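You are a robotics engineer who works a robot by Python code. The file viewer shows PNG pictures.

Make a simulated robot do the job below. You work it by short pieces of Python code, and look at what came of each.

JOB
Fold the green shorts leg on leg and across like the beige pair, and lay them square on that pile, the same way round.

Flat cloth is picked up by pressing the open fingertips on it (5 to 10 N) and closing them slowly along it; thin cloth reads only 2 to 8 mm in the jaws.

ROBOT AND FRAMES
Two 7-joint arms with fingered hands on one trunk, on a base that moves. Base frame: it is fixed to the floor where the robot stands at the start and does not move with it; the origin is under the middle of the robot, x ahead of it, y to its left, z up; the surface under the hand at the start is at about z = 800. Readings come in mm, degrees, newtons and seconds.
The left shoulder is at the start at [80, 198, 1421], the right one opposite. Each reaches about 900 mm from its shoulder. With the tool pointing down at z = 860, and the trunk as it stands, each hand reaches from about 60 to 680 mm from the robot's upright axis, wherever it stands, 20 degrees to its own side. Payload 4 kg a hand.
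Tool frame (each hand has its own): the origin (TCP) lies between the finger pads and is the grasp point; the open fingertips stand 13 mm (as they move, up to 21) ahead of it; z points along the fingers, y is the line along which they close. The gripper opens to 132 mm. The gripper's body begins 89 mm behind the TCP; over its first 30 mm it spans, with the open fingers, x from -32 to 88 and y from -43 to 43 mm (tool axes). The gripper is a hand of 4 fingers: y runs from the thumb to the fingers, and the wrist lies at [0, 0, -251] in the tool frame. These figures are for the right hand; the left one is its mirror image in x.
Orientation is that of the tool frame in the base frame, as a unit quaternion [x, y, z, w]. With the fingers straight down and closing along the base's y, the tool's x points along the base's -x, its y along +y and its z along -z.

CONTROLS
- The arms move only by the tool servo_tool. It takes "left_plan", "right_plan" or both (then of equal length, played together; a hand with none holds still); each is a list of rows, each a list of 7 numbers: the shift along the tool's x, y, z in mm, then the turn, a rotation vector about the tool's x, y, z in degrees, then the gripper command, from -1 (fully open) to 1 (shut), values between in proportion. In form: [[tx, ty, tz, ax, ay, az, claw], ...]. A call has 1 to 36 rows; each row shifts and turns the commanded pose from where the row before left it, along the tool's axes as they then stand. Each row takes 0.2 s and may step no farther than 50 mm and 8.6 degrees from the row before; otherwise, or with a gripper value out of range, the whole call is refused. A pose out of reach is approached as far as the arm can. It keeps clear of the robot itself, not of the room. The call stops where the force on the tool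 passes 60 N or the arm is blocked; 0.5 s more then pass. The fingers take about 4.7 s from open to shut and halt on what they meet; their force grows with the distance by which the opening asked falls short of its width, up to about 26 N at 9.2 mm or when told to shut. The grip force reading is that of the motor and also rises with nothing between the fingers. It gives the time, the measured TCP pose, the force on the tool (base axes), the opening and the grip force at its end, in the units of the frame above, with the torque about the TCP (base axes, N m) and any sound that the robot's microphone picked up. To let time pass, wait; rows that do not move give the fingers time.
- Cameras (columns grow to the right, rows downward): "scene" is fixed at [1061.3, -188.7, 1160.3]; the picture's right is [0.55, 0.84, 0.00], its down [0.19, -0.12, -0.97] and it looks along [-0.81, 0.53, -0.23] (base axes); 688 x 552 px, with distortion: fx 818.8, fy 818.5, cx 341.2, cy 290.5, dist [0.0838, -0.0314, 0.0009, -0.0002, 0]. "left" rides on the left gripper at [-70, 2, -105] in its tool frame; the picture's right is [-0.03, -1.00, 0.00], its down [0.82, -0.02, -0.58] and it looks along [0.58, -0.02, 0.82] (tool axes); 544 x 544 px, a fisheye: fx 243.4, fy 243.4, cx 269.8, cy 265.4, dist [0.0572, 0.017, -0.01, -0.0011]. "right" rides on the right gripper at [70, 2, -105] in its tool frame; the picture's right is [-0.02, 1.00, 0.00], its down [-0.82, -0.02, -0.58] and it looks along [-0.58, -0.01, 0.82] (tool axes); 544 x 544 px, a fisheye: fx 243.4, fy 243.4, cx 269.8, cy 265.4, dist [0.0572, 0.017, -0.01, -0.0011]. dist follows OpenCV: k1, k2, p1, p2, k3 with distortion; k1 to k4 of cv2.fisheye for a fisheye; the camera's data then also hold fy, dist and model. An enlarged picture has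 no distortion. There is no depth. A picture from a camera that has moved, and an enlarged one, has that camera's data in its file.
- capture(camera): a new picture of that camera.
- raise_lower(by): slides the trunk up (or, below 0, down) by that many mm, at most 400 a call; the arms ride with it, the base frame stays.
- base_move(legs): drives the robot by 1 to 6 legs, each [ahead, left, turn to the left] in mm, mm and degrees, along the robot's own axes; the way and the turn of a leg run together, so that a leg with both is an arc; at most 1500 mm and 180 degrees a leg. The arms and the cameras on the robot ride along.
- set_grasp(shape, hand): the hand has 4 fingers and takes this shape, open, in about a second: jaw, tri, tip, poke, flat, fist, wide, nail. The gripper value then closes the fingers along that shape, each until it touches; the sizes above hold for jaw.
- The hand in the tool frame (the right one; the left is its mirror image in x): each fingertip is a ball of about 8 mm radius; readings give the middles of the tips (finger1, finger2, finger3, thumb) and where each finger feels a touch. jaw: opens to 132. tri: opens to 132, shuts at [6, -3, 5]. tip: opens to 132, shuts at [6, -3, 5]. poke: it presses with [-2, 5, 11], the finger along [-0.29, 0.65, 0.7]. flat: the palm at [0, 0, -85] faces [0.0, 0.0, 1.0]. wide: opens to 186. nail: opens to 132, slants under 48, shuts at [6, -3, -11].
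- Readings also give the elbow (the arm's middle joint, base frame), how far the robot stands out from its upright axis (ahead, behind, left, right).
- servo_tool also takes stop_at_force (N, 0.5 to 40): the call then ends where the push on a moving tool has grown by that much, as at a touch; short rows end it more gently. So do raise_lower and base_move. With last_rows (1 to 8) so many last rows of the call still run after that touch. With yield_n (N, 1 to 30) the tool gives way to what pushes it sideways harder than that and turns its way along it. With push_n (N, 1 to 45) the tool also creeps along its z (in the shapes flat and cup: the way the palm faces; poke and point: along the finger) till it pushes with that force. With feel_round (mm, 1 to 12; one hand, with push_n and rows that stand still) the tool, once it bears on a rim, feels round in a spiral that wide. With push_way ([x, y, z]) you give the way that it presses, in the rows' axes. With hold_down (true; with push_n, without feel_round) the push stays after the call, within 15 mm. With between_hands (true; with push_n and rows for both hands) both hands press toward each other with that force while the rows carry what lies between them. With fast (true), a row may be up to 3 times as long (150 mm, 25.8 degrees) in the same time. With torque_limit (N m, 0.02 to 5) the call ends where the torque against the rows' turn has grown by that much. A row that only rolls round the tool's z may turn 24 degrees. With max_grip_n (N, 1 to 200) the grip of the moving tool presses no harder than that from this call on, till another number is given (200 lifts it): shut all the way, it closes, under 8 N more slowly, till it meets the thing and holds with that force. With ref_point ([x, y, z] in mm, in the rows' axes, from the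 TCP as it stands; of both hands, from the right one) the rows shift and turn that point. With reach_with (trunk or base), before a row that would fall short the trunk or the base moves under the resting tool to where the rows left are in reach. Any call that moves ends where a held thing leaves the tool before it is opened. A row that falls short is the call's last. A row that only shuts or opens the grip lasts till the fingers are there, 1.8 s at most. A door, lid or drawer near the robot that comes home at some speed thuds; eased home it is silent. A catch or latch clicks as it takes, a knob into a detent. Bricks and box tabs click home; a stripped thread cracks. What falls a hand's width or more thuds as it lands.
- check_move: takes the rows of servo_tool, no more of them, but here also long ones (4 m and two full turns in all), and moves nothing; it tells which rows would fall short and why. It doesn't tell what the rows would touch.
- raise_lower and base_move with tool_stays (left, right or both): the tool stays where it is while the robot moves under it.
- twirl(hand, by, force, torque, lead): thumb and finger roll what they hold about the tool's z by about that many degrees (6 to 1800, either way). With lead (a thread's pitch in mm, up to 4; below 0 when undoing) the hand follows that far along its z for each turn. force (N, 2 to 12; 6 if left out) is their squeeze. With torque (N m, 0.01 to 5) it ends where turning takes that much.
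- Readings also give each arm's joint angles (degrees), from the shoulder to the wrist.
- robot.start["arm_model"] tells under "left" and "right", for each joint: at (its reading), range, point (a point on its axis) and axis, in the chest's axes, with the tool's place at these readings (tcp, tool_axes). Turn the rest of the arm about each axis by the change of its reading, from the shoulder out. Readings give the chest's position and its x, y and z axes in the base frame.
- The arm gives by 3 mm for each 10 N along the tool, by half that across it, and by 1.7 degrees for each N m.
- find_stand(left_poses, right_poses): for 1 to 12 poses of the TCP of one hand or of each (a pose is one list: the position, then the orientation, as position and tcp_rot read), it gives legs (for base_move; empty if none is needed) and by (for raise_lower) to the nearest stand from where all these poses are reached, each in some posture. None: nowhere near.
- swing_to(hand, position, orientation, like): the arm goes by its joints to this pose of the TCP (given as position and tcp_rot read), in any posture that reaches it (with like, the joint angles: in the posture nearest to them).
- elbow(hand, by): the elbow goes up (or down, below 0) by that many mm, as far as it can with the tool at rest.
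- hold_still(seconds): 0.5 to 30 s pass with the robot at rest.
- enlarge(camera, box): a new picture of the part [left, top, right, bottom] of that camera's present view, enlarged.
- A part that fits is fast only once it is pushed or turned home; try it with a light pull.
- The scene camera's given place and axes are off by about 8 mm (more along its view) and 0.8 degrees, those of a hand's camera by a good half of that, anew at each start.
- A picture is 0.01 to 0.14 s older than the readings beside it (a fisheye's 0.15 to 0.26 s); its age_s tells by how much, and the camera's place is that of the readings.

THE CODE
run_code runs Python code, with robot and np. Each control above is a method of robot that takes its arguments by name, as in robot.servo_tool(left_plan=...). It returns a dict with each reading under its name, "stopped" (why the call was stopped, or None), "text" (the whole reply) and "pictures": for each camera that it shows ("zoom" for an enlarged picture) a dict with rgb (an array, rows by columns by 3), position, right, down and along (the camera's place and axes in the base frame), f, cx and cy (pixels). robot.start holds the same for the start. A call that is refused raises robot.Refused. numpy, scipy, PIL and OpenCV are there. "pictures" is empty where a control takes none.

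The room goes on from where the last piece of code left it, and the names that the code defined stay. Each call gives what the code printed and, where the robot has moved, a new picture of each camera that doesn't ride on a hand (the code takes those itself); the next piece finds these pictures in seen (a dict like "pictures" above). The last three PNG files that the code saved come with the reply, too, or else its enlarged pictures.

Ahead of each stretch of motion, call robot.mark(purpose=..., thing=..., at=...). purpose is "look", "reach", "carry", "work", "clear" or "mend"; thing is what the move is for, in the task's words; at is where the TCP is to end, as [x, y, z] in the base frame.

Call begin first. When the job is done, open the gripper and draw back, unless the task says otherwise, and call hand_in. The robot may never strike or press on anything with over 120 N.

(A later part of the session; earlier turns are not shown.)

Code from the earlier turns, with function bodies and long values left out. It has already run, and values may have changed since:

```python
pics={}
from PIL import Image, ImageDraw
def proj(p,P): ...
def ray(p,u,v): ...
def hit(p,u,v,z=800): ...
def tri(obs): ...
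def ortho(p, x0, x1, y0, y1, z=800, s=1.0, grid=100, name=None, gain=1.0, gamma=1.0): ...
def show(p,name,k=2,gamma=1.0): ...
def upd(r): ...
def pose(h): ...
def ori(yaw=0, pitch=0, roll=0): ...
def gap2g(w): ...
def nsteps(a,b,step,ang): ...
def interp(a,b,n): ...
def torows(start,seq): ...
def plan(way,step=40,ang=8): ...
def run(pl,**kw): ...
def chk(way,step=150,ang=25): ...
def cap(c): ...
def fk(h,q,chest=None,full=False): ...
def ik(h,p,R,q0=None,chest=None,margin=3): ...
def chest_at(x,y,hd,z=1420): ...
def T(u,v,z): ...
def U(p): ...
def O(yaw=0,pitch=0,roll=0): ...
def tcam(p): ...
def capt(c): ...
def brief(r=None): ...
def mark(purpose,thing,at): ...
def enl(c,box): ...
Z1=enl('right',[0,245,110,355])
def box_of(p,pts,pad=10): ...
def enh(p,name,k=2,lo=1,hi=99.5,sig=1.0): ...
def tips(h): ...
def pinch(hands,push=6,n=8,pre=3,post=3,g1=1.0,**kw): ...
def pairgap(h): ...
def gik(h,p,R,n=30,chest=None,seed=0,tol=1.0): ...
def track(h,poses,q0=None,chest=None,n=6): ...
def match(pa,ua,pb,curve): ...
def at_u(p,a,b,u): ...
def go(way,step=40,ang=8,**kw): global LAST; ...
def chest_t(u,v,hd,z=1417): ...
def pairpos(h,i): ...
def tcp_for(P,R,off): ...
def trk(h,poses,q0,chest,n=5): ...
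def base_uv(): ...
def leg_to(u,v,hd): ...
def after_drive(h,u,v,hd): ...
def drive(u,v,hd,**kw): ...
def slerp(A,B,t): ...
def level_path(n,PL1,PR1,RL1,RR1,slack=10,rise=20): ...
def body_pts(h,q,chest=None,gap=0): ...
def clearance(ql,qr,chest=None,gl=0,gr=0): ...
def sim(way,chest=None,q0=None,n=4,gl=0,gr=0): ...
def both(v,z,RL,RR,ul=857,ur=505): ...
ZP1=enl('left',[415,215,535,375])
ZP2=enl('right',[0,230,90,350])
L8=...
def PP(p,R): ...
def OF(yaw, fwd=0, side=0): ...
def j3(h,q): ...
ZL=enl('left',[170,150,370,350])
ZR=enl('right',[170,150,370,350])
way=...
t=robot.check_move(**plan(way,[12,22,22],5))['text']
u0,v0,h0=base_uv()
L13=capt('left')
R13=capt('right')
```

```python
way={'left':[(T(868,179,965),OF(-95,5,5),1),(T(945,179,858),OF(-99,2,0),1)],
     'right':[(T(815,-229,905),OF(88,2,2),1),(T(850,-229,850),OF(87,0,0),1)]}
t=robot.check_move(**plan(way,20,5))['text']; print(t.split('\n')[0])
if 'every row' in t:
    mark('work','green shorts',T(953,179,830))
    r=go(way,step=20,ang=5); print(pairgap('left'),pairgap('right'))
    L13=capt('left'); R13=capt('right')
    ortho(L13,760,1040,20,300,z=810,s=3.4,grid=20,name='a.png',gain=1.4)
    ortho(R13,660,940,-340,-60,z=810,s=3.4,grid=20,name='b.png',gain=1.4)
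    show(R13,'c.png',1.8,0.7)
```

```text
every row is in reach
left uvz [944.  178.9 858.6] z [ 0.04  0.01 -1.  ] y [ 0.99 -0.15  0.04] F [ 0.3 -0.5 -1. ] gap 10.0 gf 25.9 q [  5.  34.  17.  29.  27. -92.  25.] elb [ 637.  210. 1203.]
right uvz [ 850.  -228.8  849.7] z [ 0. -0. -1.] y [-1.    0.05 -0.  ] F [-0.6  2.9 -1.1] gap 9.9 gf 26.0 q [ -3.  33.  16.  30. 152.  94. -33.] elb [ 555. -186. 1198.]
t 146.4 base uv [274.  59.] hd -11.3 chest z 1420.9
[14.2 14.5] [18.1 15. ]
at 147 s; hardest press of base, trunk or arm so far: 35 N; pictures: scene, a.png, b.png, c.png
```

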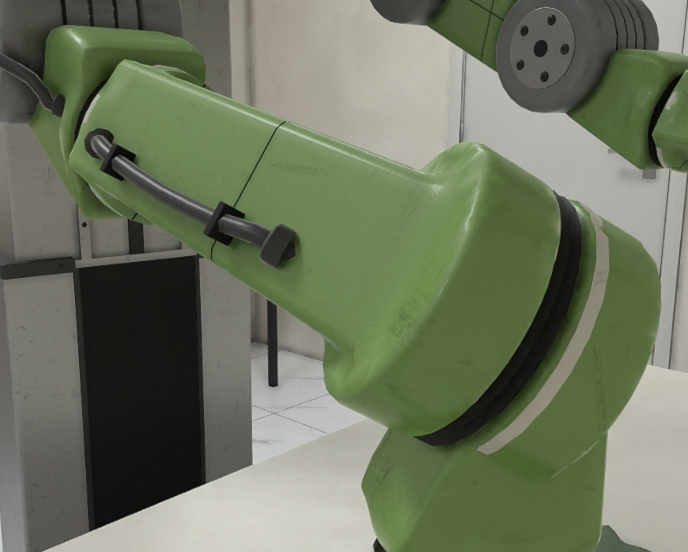

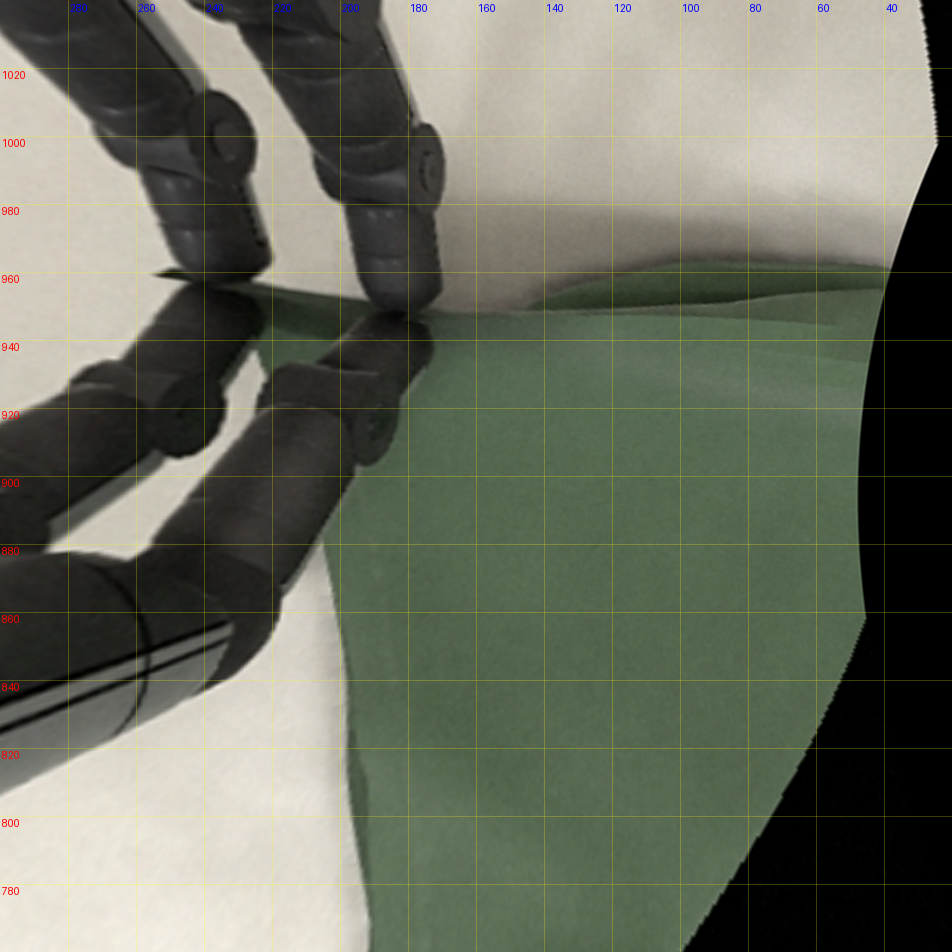

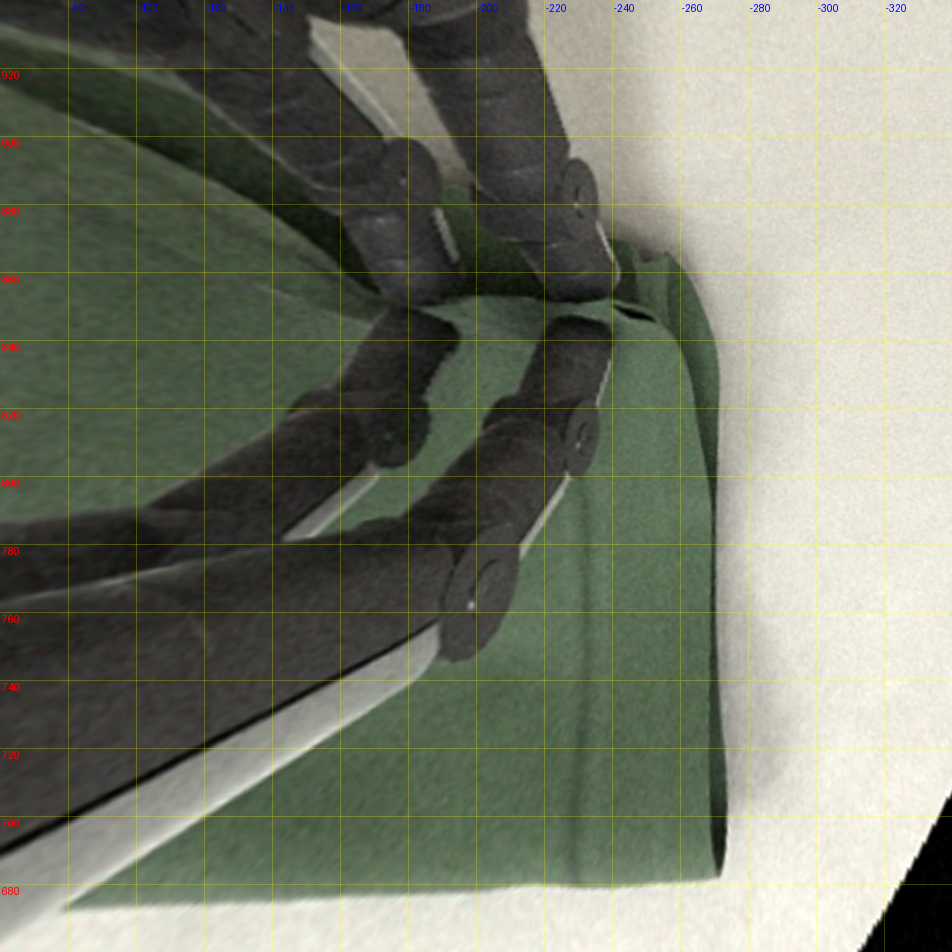

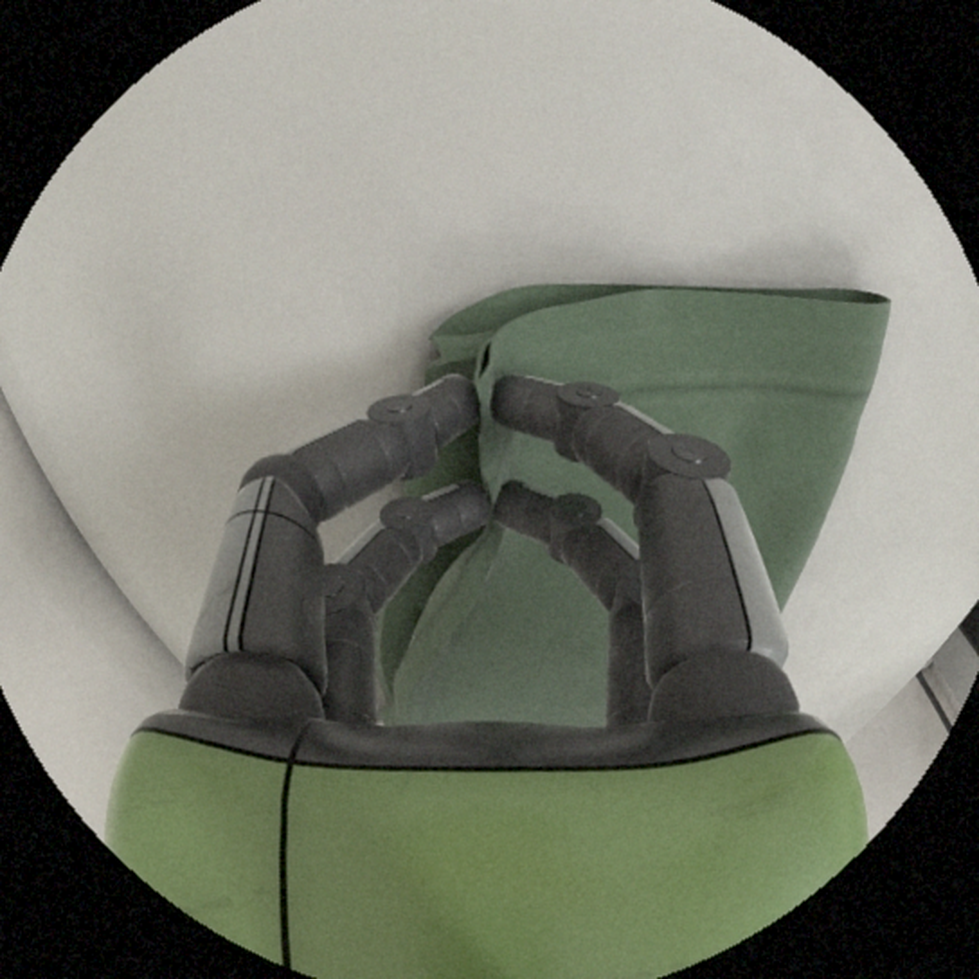

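```python
ortho(L13,640,1000,0,300,z=810,s=2.6,grid=20,name='a.png',gain=1.4)
Z=enl('left',[400,150,544,330]); show(Z,'b.png',1.6,0.6)
```

```text
at 147 s; hardest press of base, trunk or arm so far: 35 N; pictures: a.png, b.png
```

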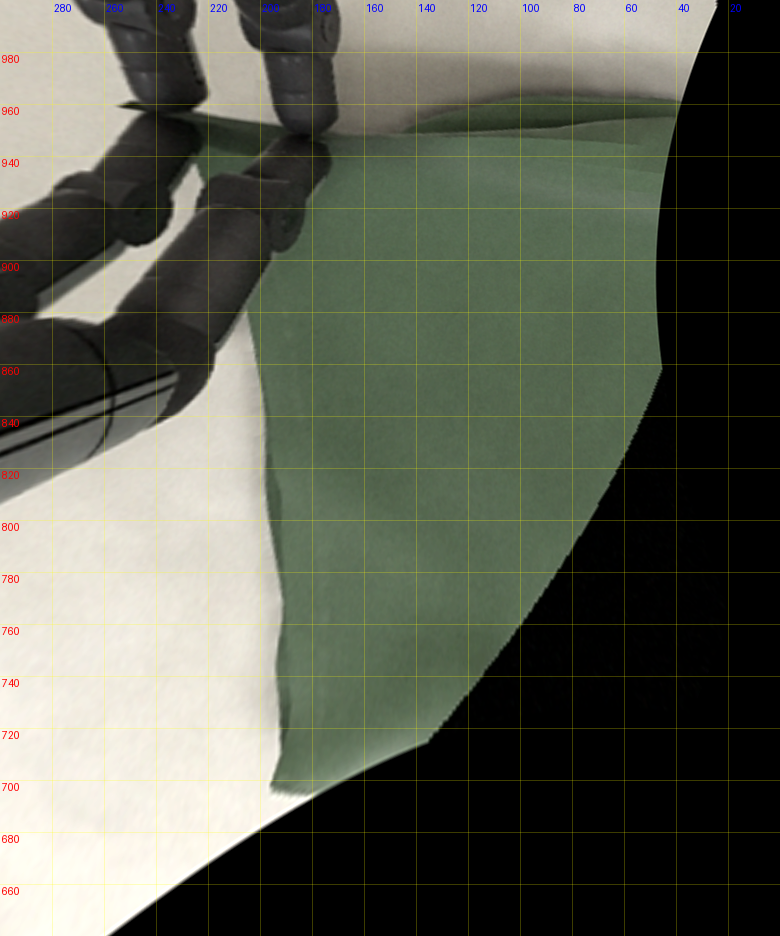

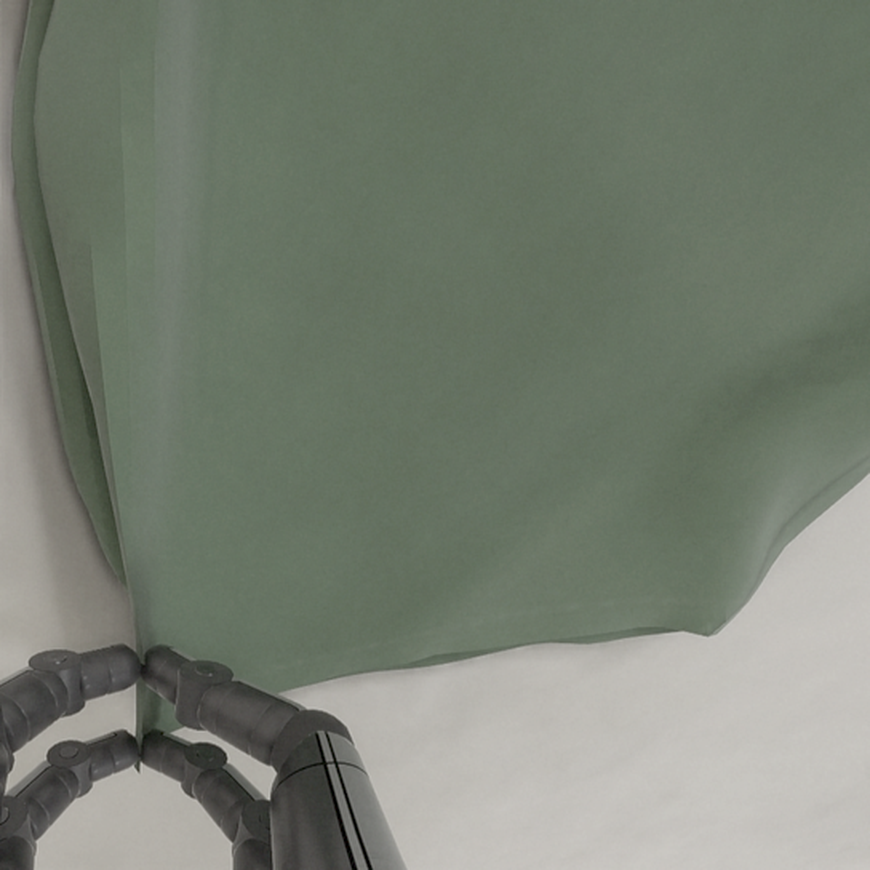

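```python
way={'left':[(T(961,179,829),OF(-99,2,0),1)],'right':[(T(858,-229,830),OF(87,0,0),1)]}
print(robot.check_move(**plan(way,10,5))['text'].split('\n')[0])
mark('work','green shorts',way['left'][0][0])
r=go(way,step=10,ang=5)
mark('clear','green shorts',T(961,179,880))
r=run({'left_plan':[[0,0,0,0,0,0,gap2g(32)]],'right_plan':[[0,0,0,0,0,0,gap2g(36)]]})
way={'left':[(T(963,179,880),OF(-99,2,0),gap2g(40))],'right':[(T(861,-229,880),OF(87,0,0),gap2g(44))]}
r=go(way,step=17,ang=5)
L14=capt('left'); R14=capt('right')
ortho(L14,760,1040,20,300,z=810,s=3,grid=20,name='a.png',gain=1.4)
ortho(R14,660,940,-340,-60,z=810,s=3,grid=20,name='b.png',gain=1.4)
```

```text
left hand would fall short: row 4 (row 4: the arm is stretched; short by 8.0 mm and 0.0 degrees; the last pose is in reach with the trunk moved by -150.0 mm; with reach_with the robot looks for a place from which the rows are in reach)
left uvz [958.3 178.1 835.2] z [ 0.04 -0.01 -1.  ] y [ 0.99 -0.16  0.04] F [ 0.7 -0.3 -0.5] gap 10.0 gf 26.8 q [  6.  53.   0.  14.  22. -76.  18.] elb [ 681.  208. 1243.]
right uvz [ 857.  -228.9  831.9] z [-0.01  0.   -1.  ] y [-1.    0.05  0.01] F [-0.7  0.8  0.3] gap 9.9 gf 26.2 q [ -3.  42.   9.  20. 156.  85. -30.] elb [ 580. -190. 1218.]
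t 148.5 base uv [274.  59.] hd -11.3 chest z 1417.6
!! left off by [-2.7 -0.9  6.2] | 
hardest press of base, trunk or arm so far: 35 N
stops so far: 1
left uvz [961.3 179.2 881.3] z [ 0.03  0.   -1.  ] y [ 0.99 -0.15  0.03] F [-0.1  0.2 -1.2] gap 39.8 gf 0.1 q [  5.  39.  16.  25.  27. -93.  25.] elb [ 657.  210. 1225.]
right uvz [ 859.9 -229.   879.3] z [ 0.01  0.   -1.  ] y [-1.    0.05 -0.01] F [0.1 1.5 0.4] gap 43.9 gf 0.1 q [ -3.  32.  24.  25. 151.  96. -34.] elb [ 562. -186. 1216.]
t 151.6 base uv [274.  59.] hd -11.3 chest z 1421.3
at 152 s; hardest press of base, trunk or arm so far: 35 N; pictures: scene, a.png, b.png
```

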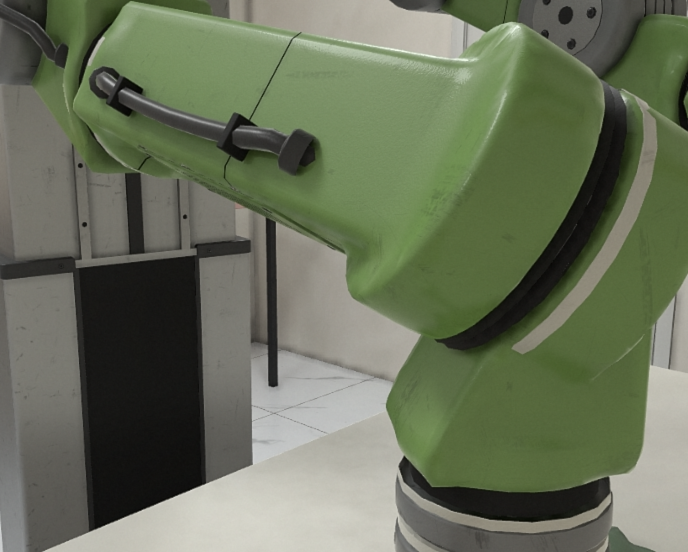

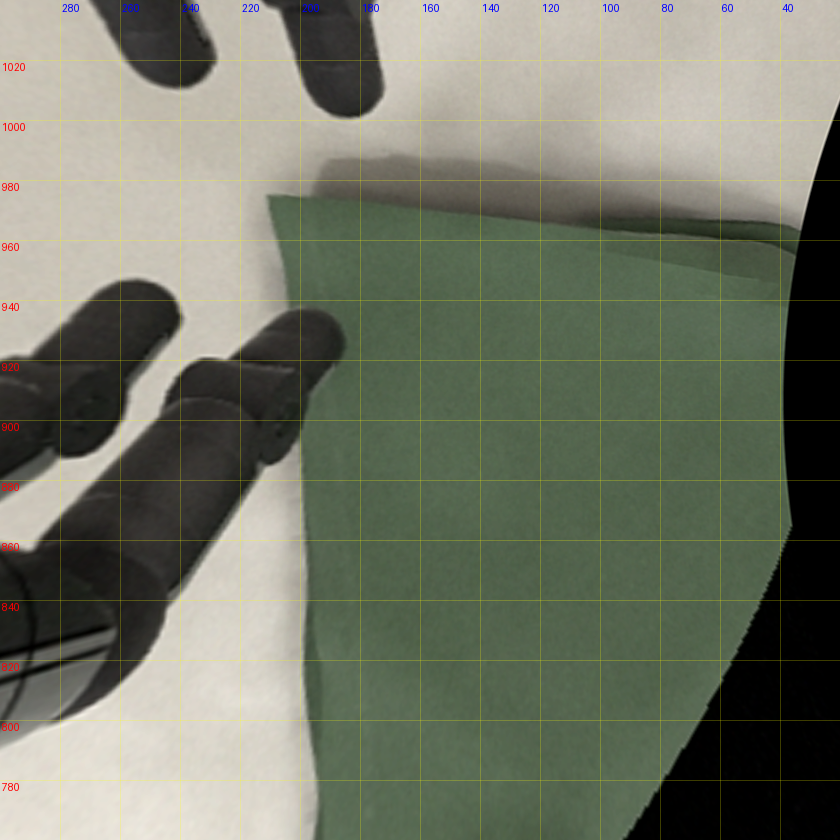

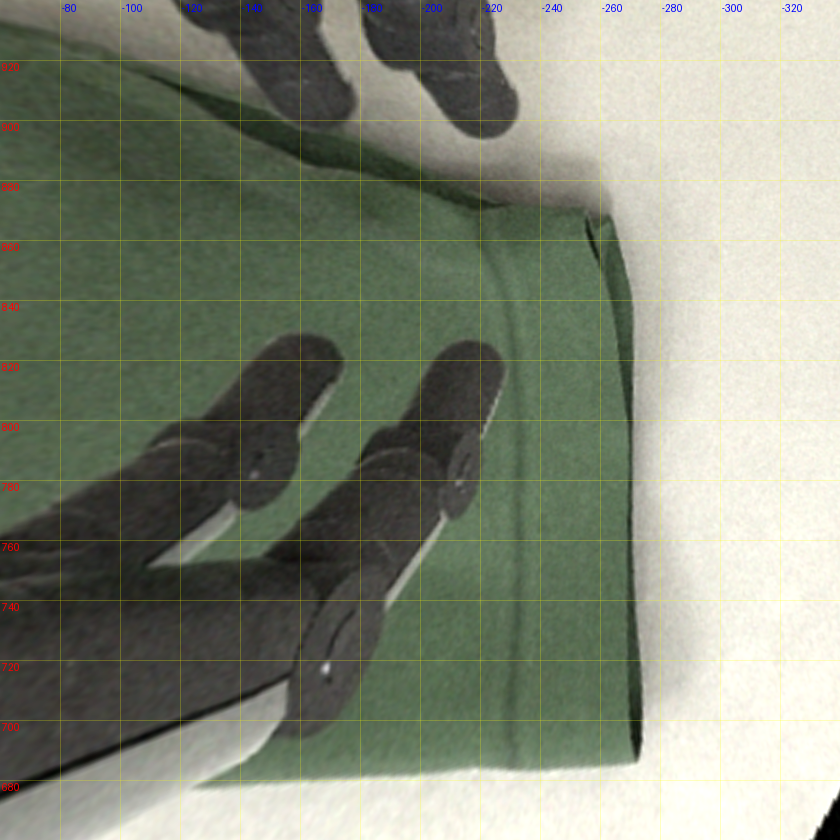

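```python
Zp_=enl('right',[0,0,544,544])
obs={'waist near':[(ZP1,192/2,783/2),(ZP2,428/2,237/2),(Z1,472/1.8,290/1.8)],
'waist far':[(ZP1,122/2,386/2),(ZP2,848/2,560/2),(Z1,702/1.8,571/1.8)],
'fold far':[(ZP1,578/2,240/2),(ZP2,120/2,884/2),(Z1,312/1.8,650/1.8)],
'hem up':[(ZP1,206/2,212/2),(ZP2,805/2,708/2),(Z1,675/1.8,665/1.8)],
'hem low':[(ZP1,219/2,187/2),(ZP2,797/2,726/2),(Z1,675/1.8,679/1.8)],
'blue near':[(ZP1,150/2,770/2),(ZP2,470/2,194/2),(Z1,538/1.8,261/1.8)]}
for k,o in obs.items(): X,e=tri(o); print(k,X.round(),e)
for z in (830,840,850): print(z,hit(ZP1,750/2,781/2,z).round(),hit(ZP1,578/2,240/2,z).round(),hit(ZP1,192/2,783/2,z).round())
ortho(ZP1,660,1040,-860,-460,z=840,s=2.5,grid=20,name='a.png')
```

```text
waist near [ 724. -519.  825.] [1.1, 1.6, 2.3]
waist far [ 913. -538.  825.] [1.4, 2.7, 1.8]
fold far [ 975. -807.  828.] [2.0, 3.8, 3.9]
hem up [1005. -614.  823.] [2.0, 3.5, 1.6]
hem low [1020. -626.  822.] [1.8, 3.3, 2.4]
blue near [ 727. -517.  802.] [1.9, 2.0, 3.1]
830 [ 705. -779.  830.] [ 972. -802.  830.] [ 725. -515.  830.]
840 [ 708. -765.  840.] [ 969. -788.  840.] [ 727. -506.  840.]
850 [ 711. -751.  850.] [ 967. -774.  850.] [ 730. -498.  850.]
at 152 s; hardest press of base, trunk or arm so far: 35 N; pictures: a.png
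```

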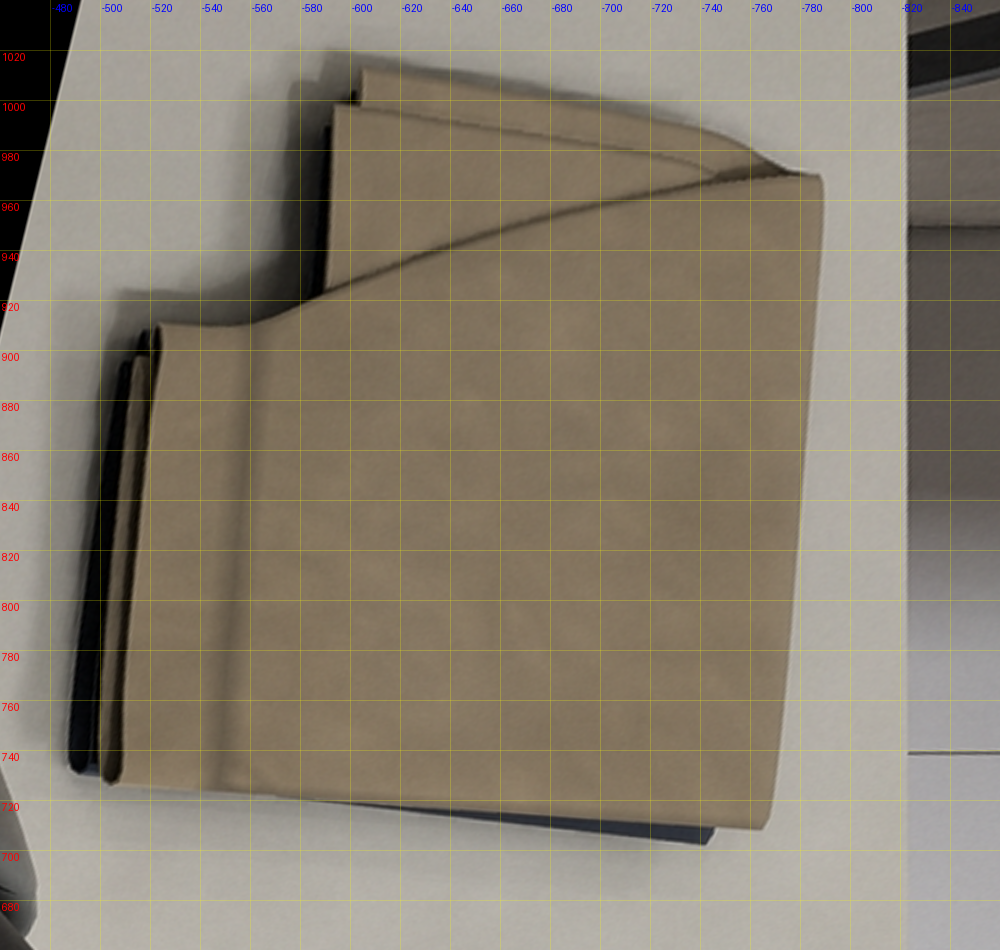

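```python
P0=tcam(pics['right'])
print('leg foot',hit(P0,268/2,379/2,0).round(),hit(P0,200/2,410/2,0).round(),hit(P0,857/2,231/2,0).round())
for q in [(403,100),(415,145),(465,180),(545,176),(625,178),(670,150),(685,100),(545,190)]:
    print(q,hit(pics['right'],q[0]/2,q[1]/2,240).round(),hit(pics['right'],q[0]/2,q[1]/2,100).round())
Z=Image.fromarray(pics['right']['rgb'][150:290,0:180]).resize((1080,840),Image.LANCZOS); Z.save('a.png')
show(L8,'b.png',1.5,0.7)
```

```text
leg foot [ 440. -844.    0.] [  442. -1100.     0.] [434. 655.   0.]
(403, 100) [  86. -229.  240.] [  50. -263.  100.]
(415, 145) [ 167. -214.  240.] [ 143. -245.  100.]
(465, 180) [ 235. -134.  240.] [ 222. -153.  100.]
(545, 176) [234.  -1. 240.] [221.   1. 100.]
(625, 178) [237. 132. 240.] [224. 154. 100.]
(670, 150) [184. 207. 240.] [163. 241. 100.]
(685, 100) [ 96. 231. 240.] [ 61. 268. 100.]
(545, 190) [258.  -1. 240.] [249.   0. 100.]
at 152 s; hardest press of base, trunk or arm so far: 35 N; pictures: a.png, b.png
```

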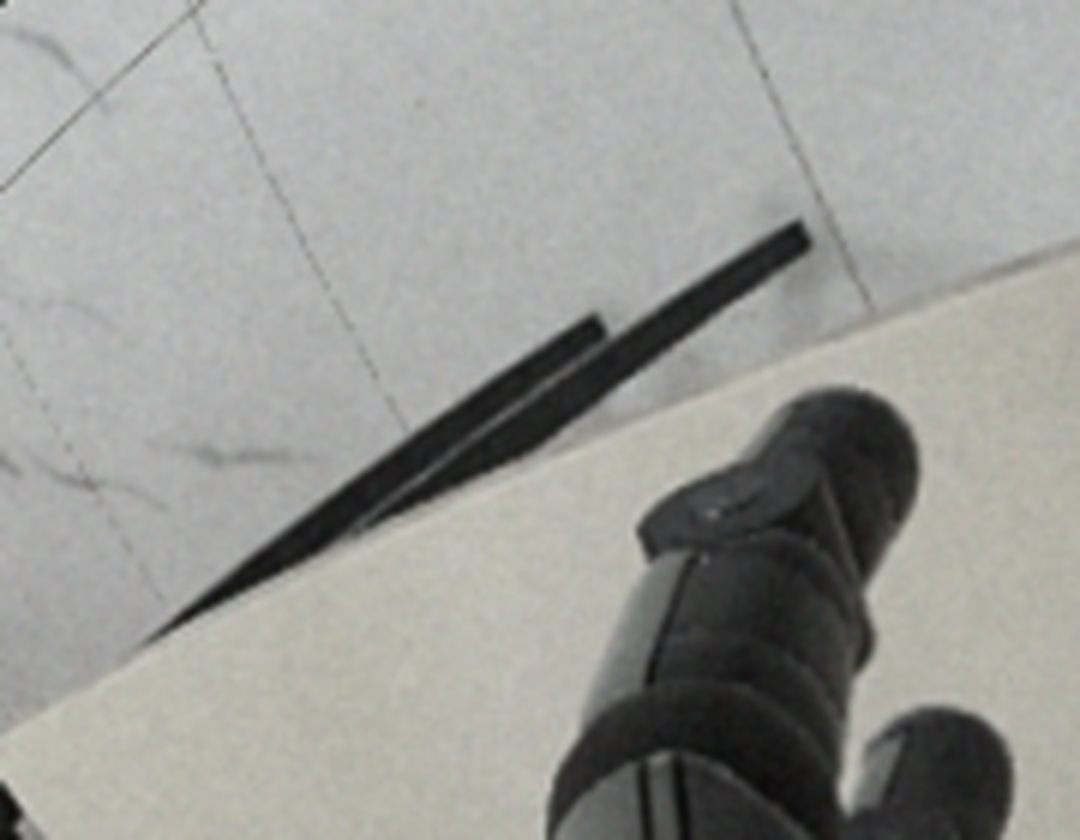

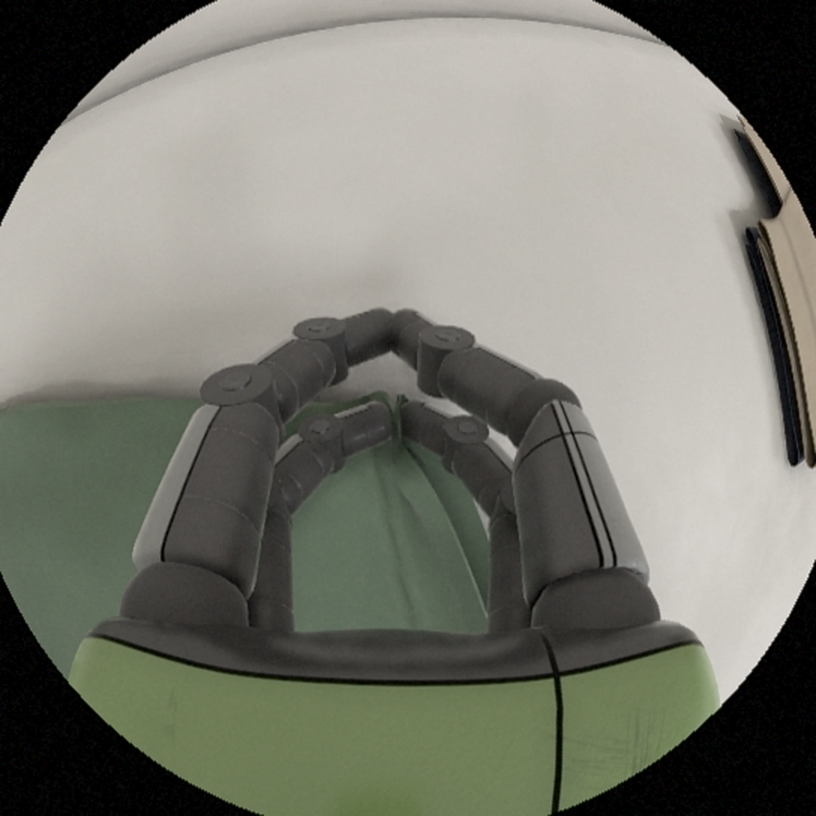

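```python
mark('reach','green shorts',after_drive('left',280,-52,-11.3))
r=drive(280,-52,-11.3)
way={'left':[(T(890,20,1000),OF(-50,8),gap2g(90)),(T(820,-60,1075),OF(0,12),gap2g(120))],
     'right':[(T(770,-400,950),OF(80,0),gap2g(80)),(T(680,-440,1020),OF(70,0),gap2g(120))]}
q=sim(way,gl=100,gr=100); print(j3('left',q['left']),j3('right',q['right']))
t=robot.check_move(**plan(way,30,8))['text']; print(t.split('\n')[0])
if 'every row' in t:
    mark('reach','green shorts',way['left'][-1][0])
    r=go(way,step=30,ang=8)
    L15=capt('left'); R15=capt('right')
    ortho(L15,620,1040,-330,270,z=810,s=2,grid=20,name='a.png',gain=1.4)
    show(R15,'b.png',1.8,0.7)
```

```text
left uvz [968.   66.2 881.7] z [ 0.03  0.01 -1.  ] y [ 0.99 -0.15  0.03] F [ 2.1 -0.4 -0.4] gap 39.8 gf 0.0 q [  5.  39.  16.  25.  27. -93.  25.] elb [ 663.   98. 1225.]
right uvz [ 866.4 -342.2  878.5] z [ 0.01  0.   -1.  ] y [-1.    0.05 -0.01] F [0.2 1.2 0. ] gap 43.9 gf 0.2 q [ -3.  32.  24.  25. 151.  97. -35.] elb [ 568. -297. 1216.]
t 153.5 base uv [282. -53.] hd -11.5 chest z 1421.3
0 {'left': ([-1, 5, 44, 62, 45, -130, 99], (0, 0)), 'right': ([5, -1, 60, 39, 138, 121, -48], (0, 0))} clear (262, 27, 24)
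1 {'left': ([-15, -18, 84, 49, 42, -131, 162], (0, 0)), 'right': ([15, -19, 71, 61, 120, 148, -66], (0, 0))} clear (251, 24, 24)
(array([  28.,  210., -159.]), array([ 191.,  167., -195.])) (array([  26., -184., -159.]), array([ 175., -224., -234.]))
every row is in reach
left uvz [ 817.6  -56.8 1075.8] z [ 0.21 -0.   -0.98] y [-0.  1. -0.] F [ 1.3 -1.  -1.3] gap 119.3 gf 0.0 q [ -15.  -20.   87.   47.   41. -129.  161.] elb [ 500.   77. 1232.]
right uvz [ 679.3 -437.4 1021.7] z [ 0. -0. -1.] y [-0.94  0.34 -0.  ] F [-1.6  1.6  0.5] gap 120.0 gf 0.0 q [ 15. -23.  81.  51. 126. 140. -60.] elb [ 407. -303. 1209.]
t 157.3 base uv [282. -52.] hd -11.5 chest z 1421.7
at 157 s; hardest press of base, trunk or arm so far: 35 N; pictures: scene, a.png, b.png
```

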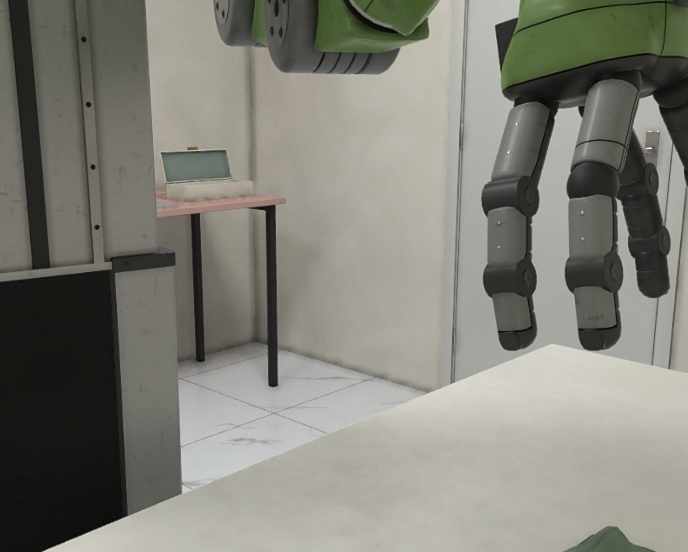

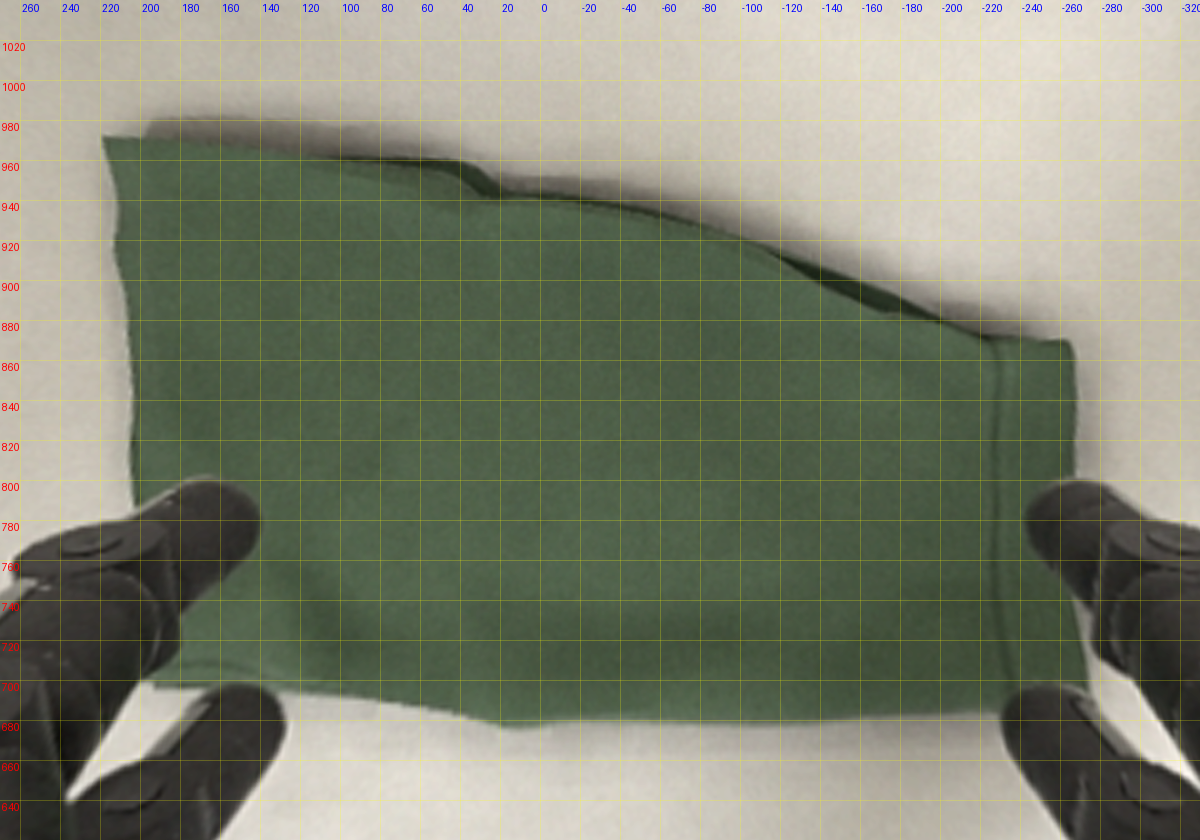

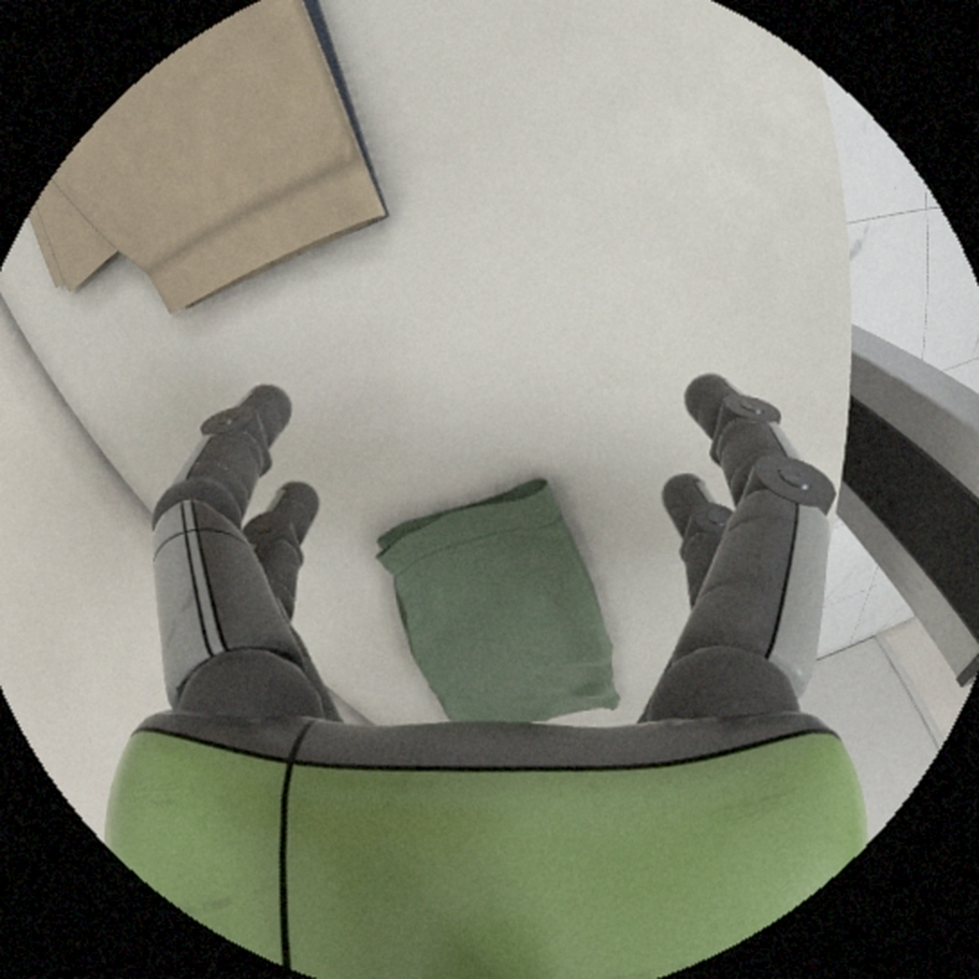

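```python
Z=enl('right',[200,245,320,325]); enh(Z,'a.png',2)
ZP3=enl('right',[10,0,230,190]); ortho(ZP3,660,1040,-860,-460,z=826,s=2.5,grid=20,name='b.png')
```

```text
at 157 s; hardest press of base, trunk or arm so far: 35 N; pictures: a.png, b.png
```

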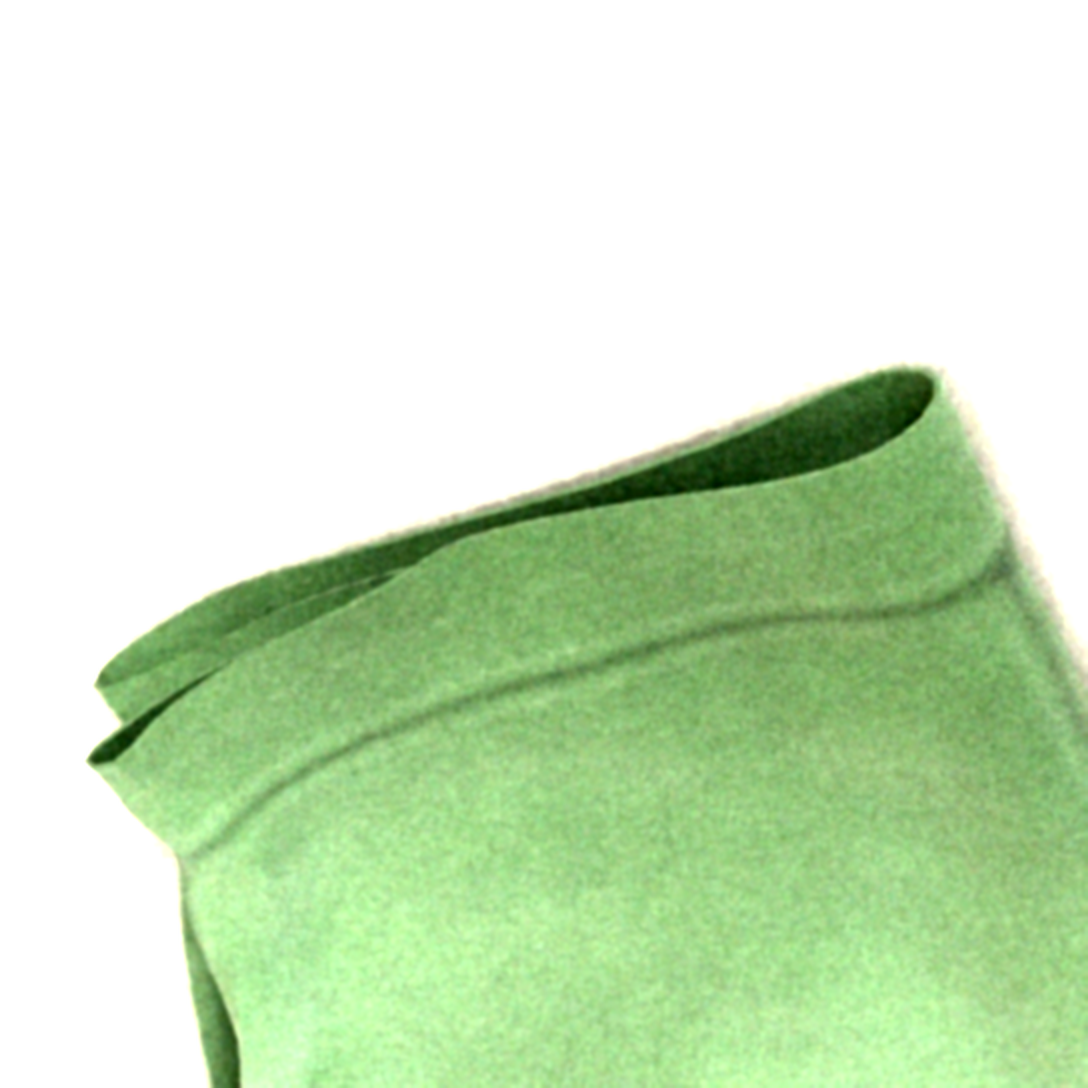

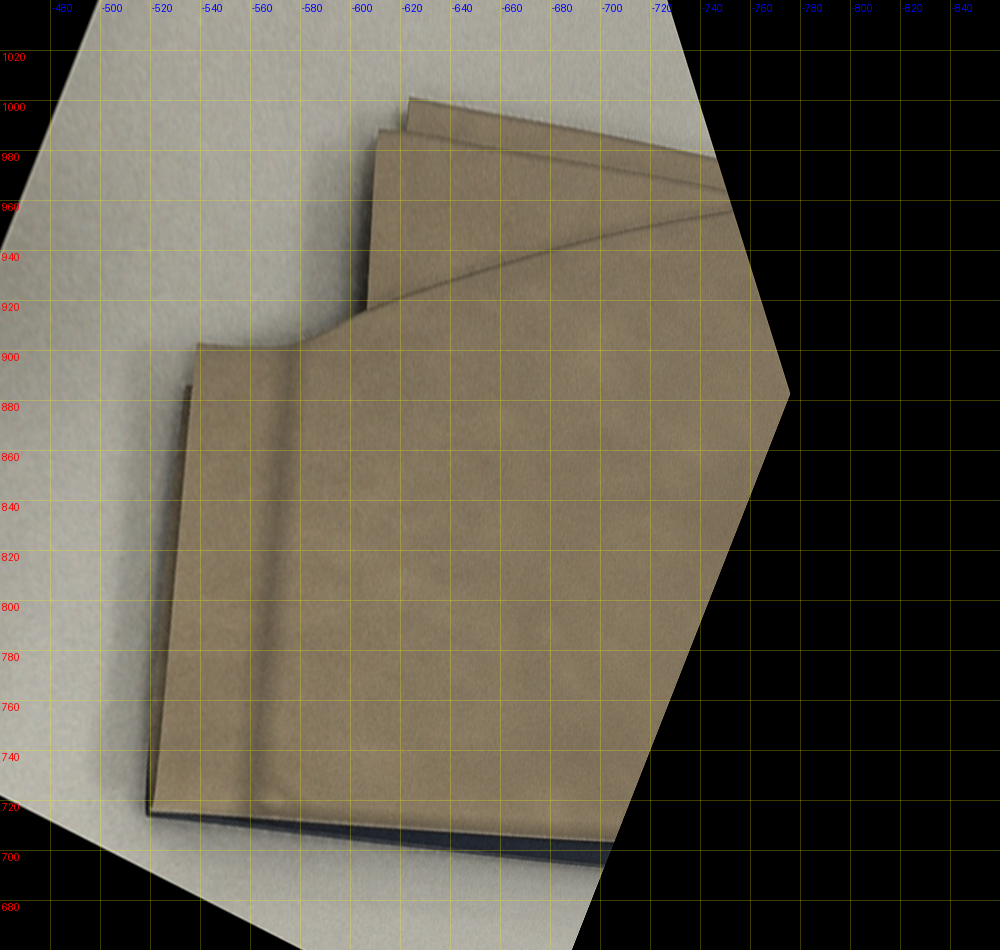

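```python
way={'left':[(T(795,-245,880),OF(0,2),gap2g(56)),(T(792,-252,845),OF(0),gap2g(52)),(T(792,-252,822),OF(0),gap2g(52))]}
q=sim(way,gl=100,gr=120)
t=robot.check_move(**plan(way,[28,14,8],6))['text']; print(t.split('\n')[0])
if 'every row' in t:
    mark('reach','green shorts',way['left'][-1][0])
    r=go(way,step=[28,14,8],ang=6)
    ZL=enl('left',[170,150,370,350]); show(ZL,'a.png',1.6,0.6)
    if not r['stopped']:
        mark('work','green shorts',way['left'][-1][0])
        r=pinch(['left'],pre=5,n=10,post=2); print(pairgap('left'))
        ZL=enl('left',[170,150,370,350]); show(ZL,'b.png',2,0.6)
        Z=enl('right',[200,245,320,335]); show(Z,'c.png',2,0.6)
```

```text
0 {'left': ([-32, 29, 40, 5, 24, -86, 159], (0, 0))} clear (98, 20, 24)
1 {'left': ([-33, 42, 20, 5, 22, -79, 156], (0, 0))} clear (80, 20, 24)
2 {'left': ([-33, 53, -3, 15, 21, -76, 155], (0, 0))} clear (79, 20, 24)
every row is in reach
left uvz [ 793.8 -252.   820.5] z [-0.  0. -1.] y [-0.  1.  0.] F [ 0.7 -0.9 -0.4] gap 52.0 gf 0.1 q [-33.  54.  -5.  15.  21. -76. 155.] elb [ 606.  -71. 1239.]
right uvz [ 679.6 -438.6 1021. ] z [ 0.  0. -1.] y [-0.94  0.34 -0.  ] F [-0.6  1.8  0.4] gap 120.0 gf 0.1 q [ 15. -23.  81.  51. 126. 140. -60.] elb [ 407. -303. 1209.]
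t 161.5 base uv [282. -52.] hd -11.5 chest z 1421.7
left uvz [ 793.1 -251.1  818.3] z [ 0.  0. -1.] y [-0.  1.  0.] F [ 1.6 -0.6  3.5] gap 51.9 gf 0.2 q [-33.  55.  -8.  17.  21. -75. 155.] elb [ 606.  -71. 1238.]
right uvz [ 679.3 -438.3 1021.2] z [ 0.  0. -1.] y [-0.94  0.34 -0.  ] F [-0.6  1.8  0.3] gap 120.0 gf 0.0 q [ 15. -23.  81.  51. 126. 140. -60.] elb [ 407. -303. 1209.]
t 162.2 base uv [282. -52.] hd -11.5 chest z 1421.8
left [[-18.5, 33.2, 4.8], [18.0, 34.2, 5.2], [18.7, -34.8, 4.4], [-18.1, -34.4, 5.3]] {}
[67.6 69. ]
at 162 s; hardest press of base, trunk or arm so far: 35 N; pictures: scene, a.png, b.png, c.png
```

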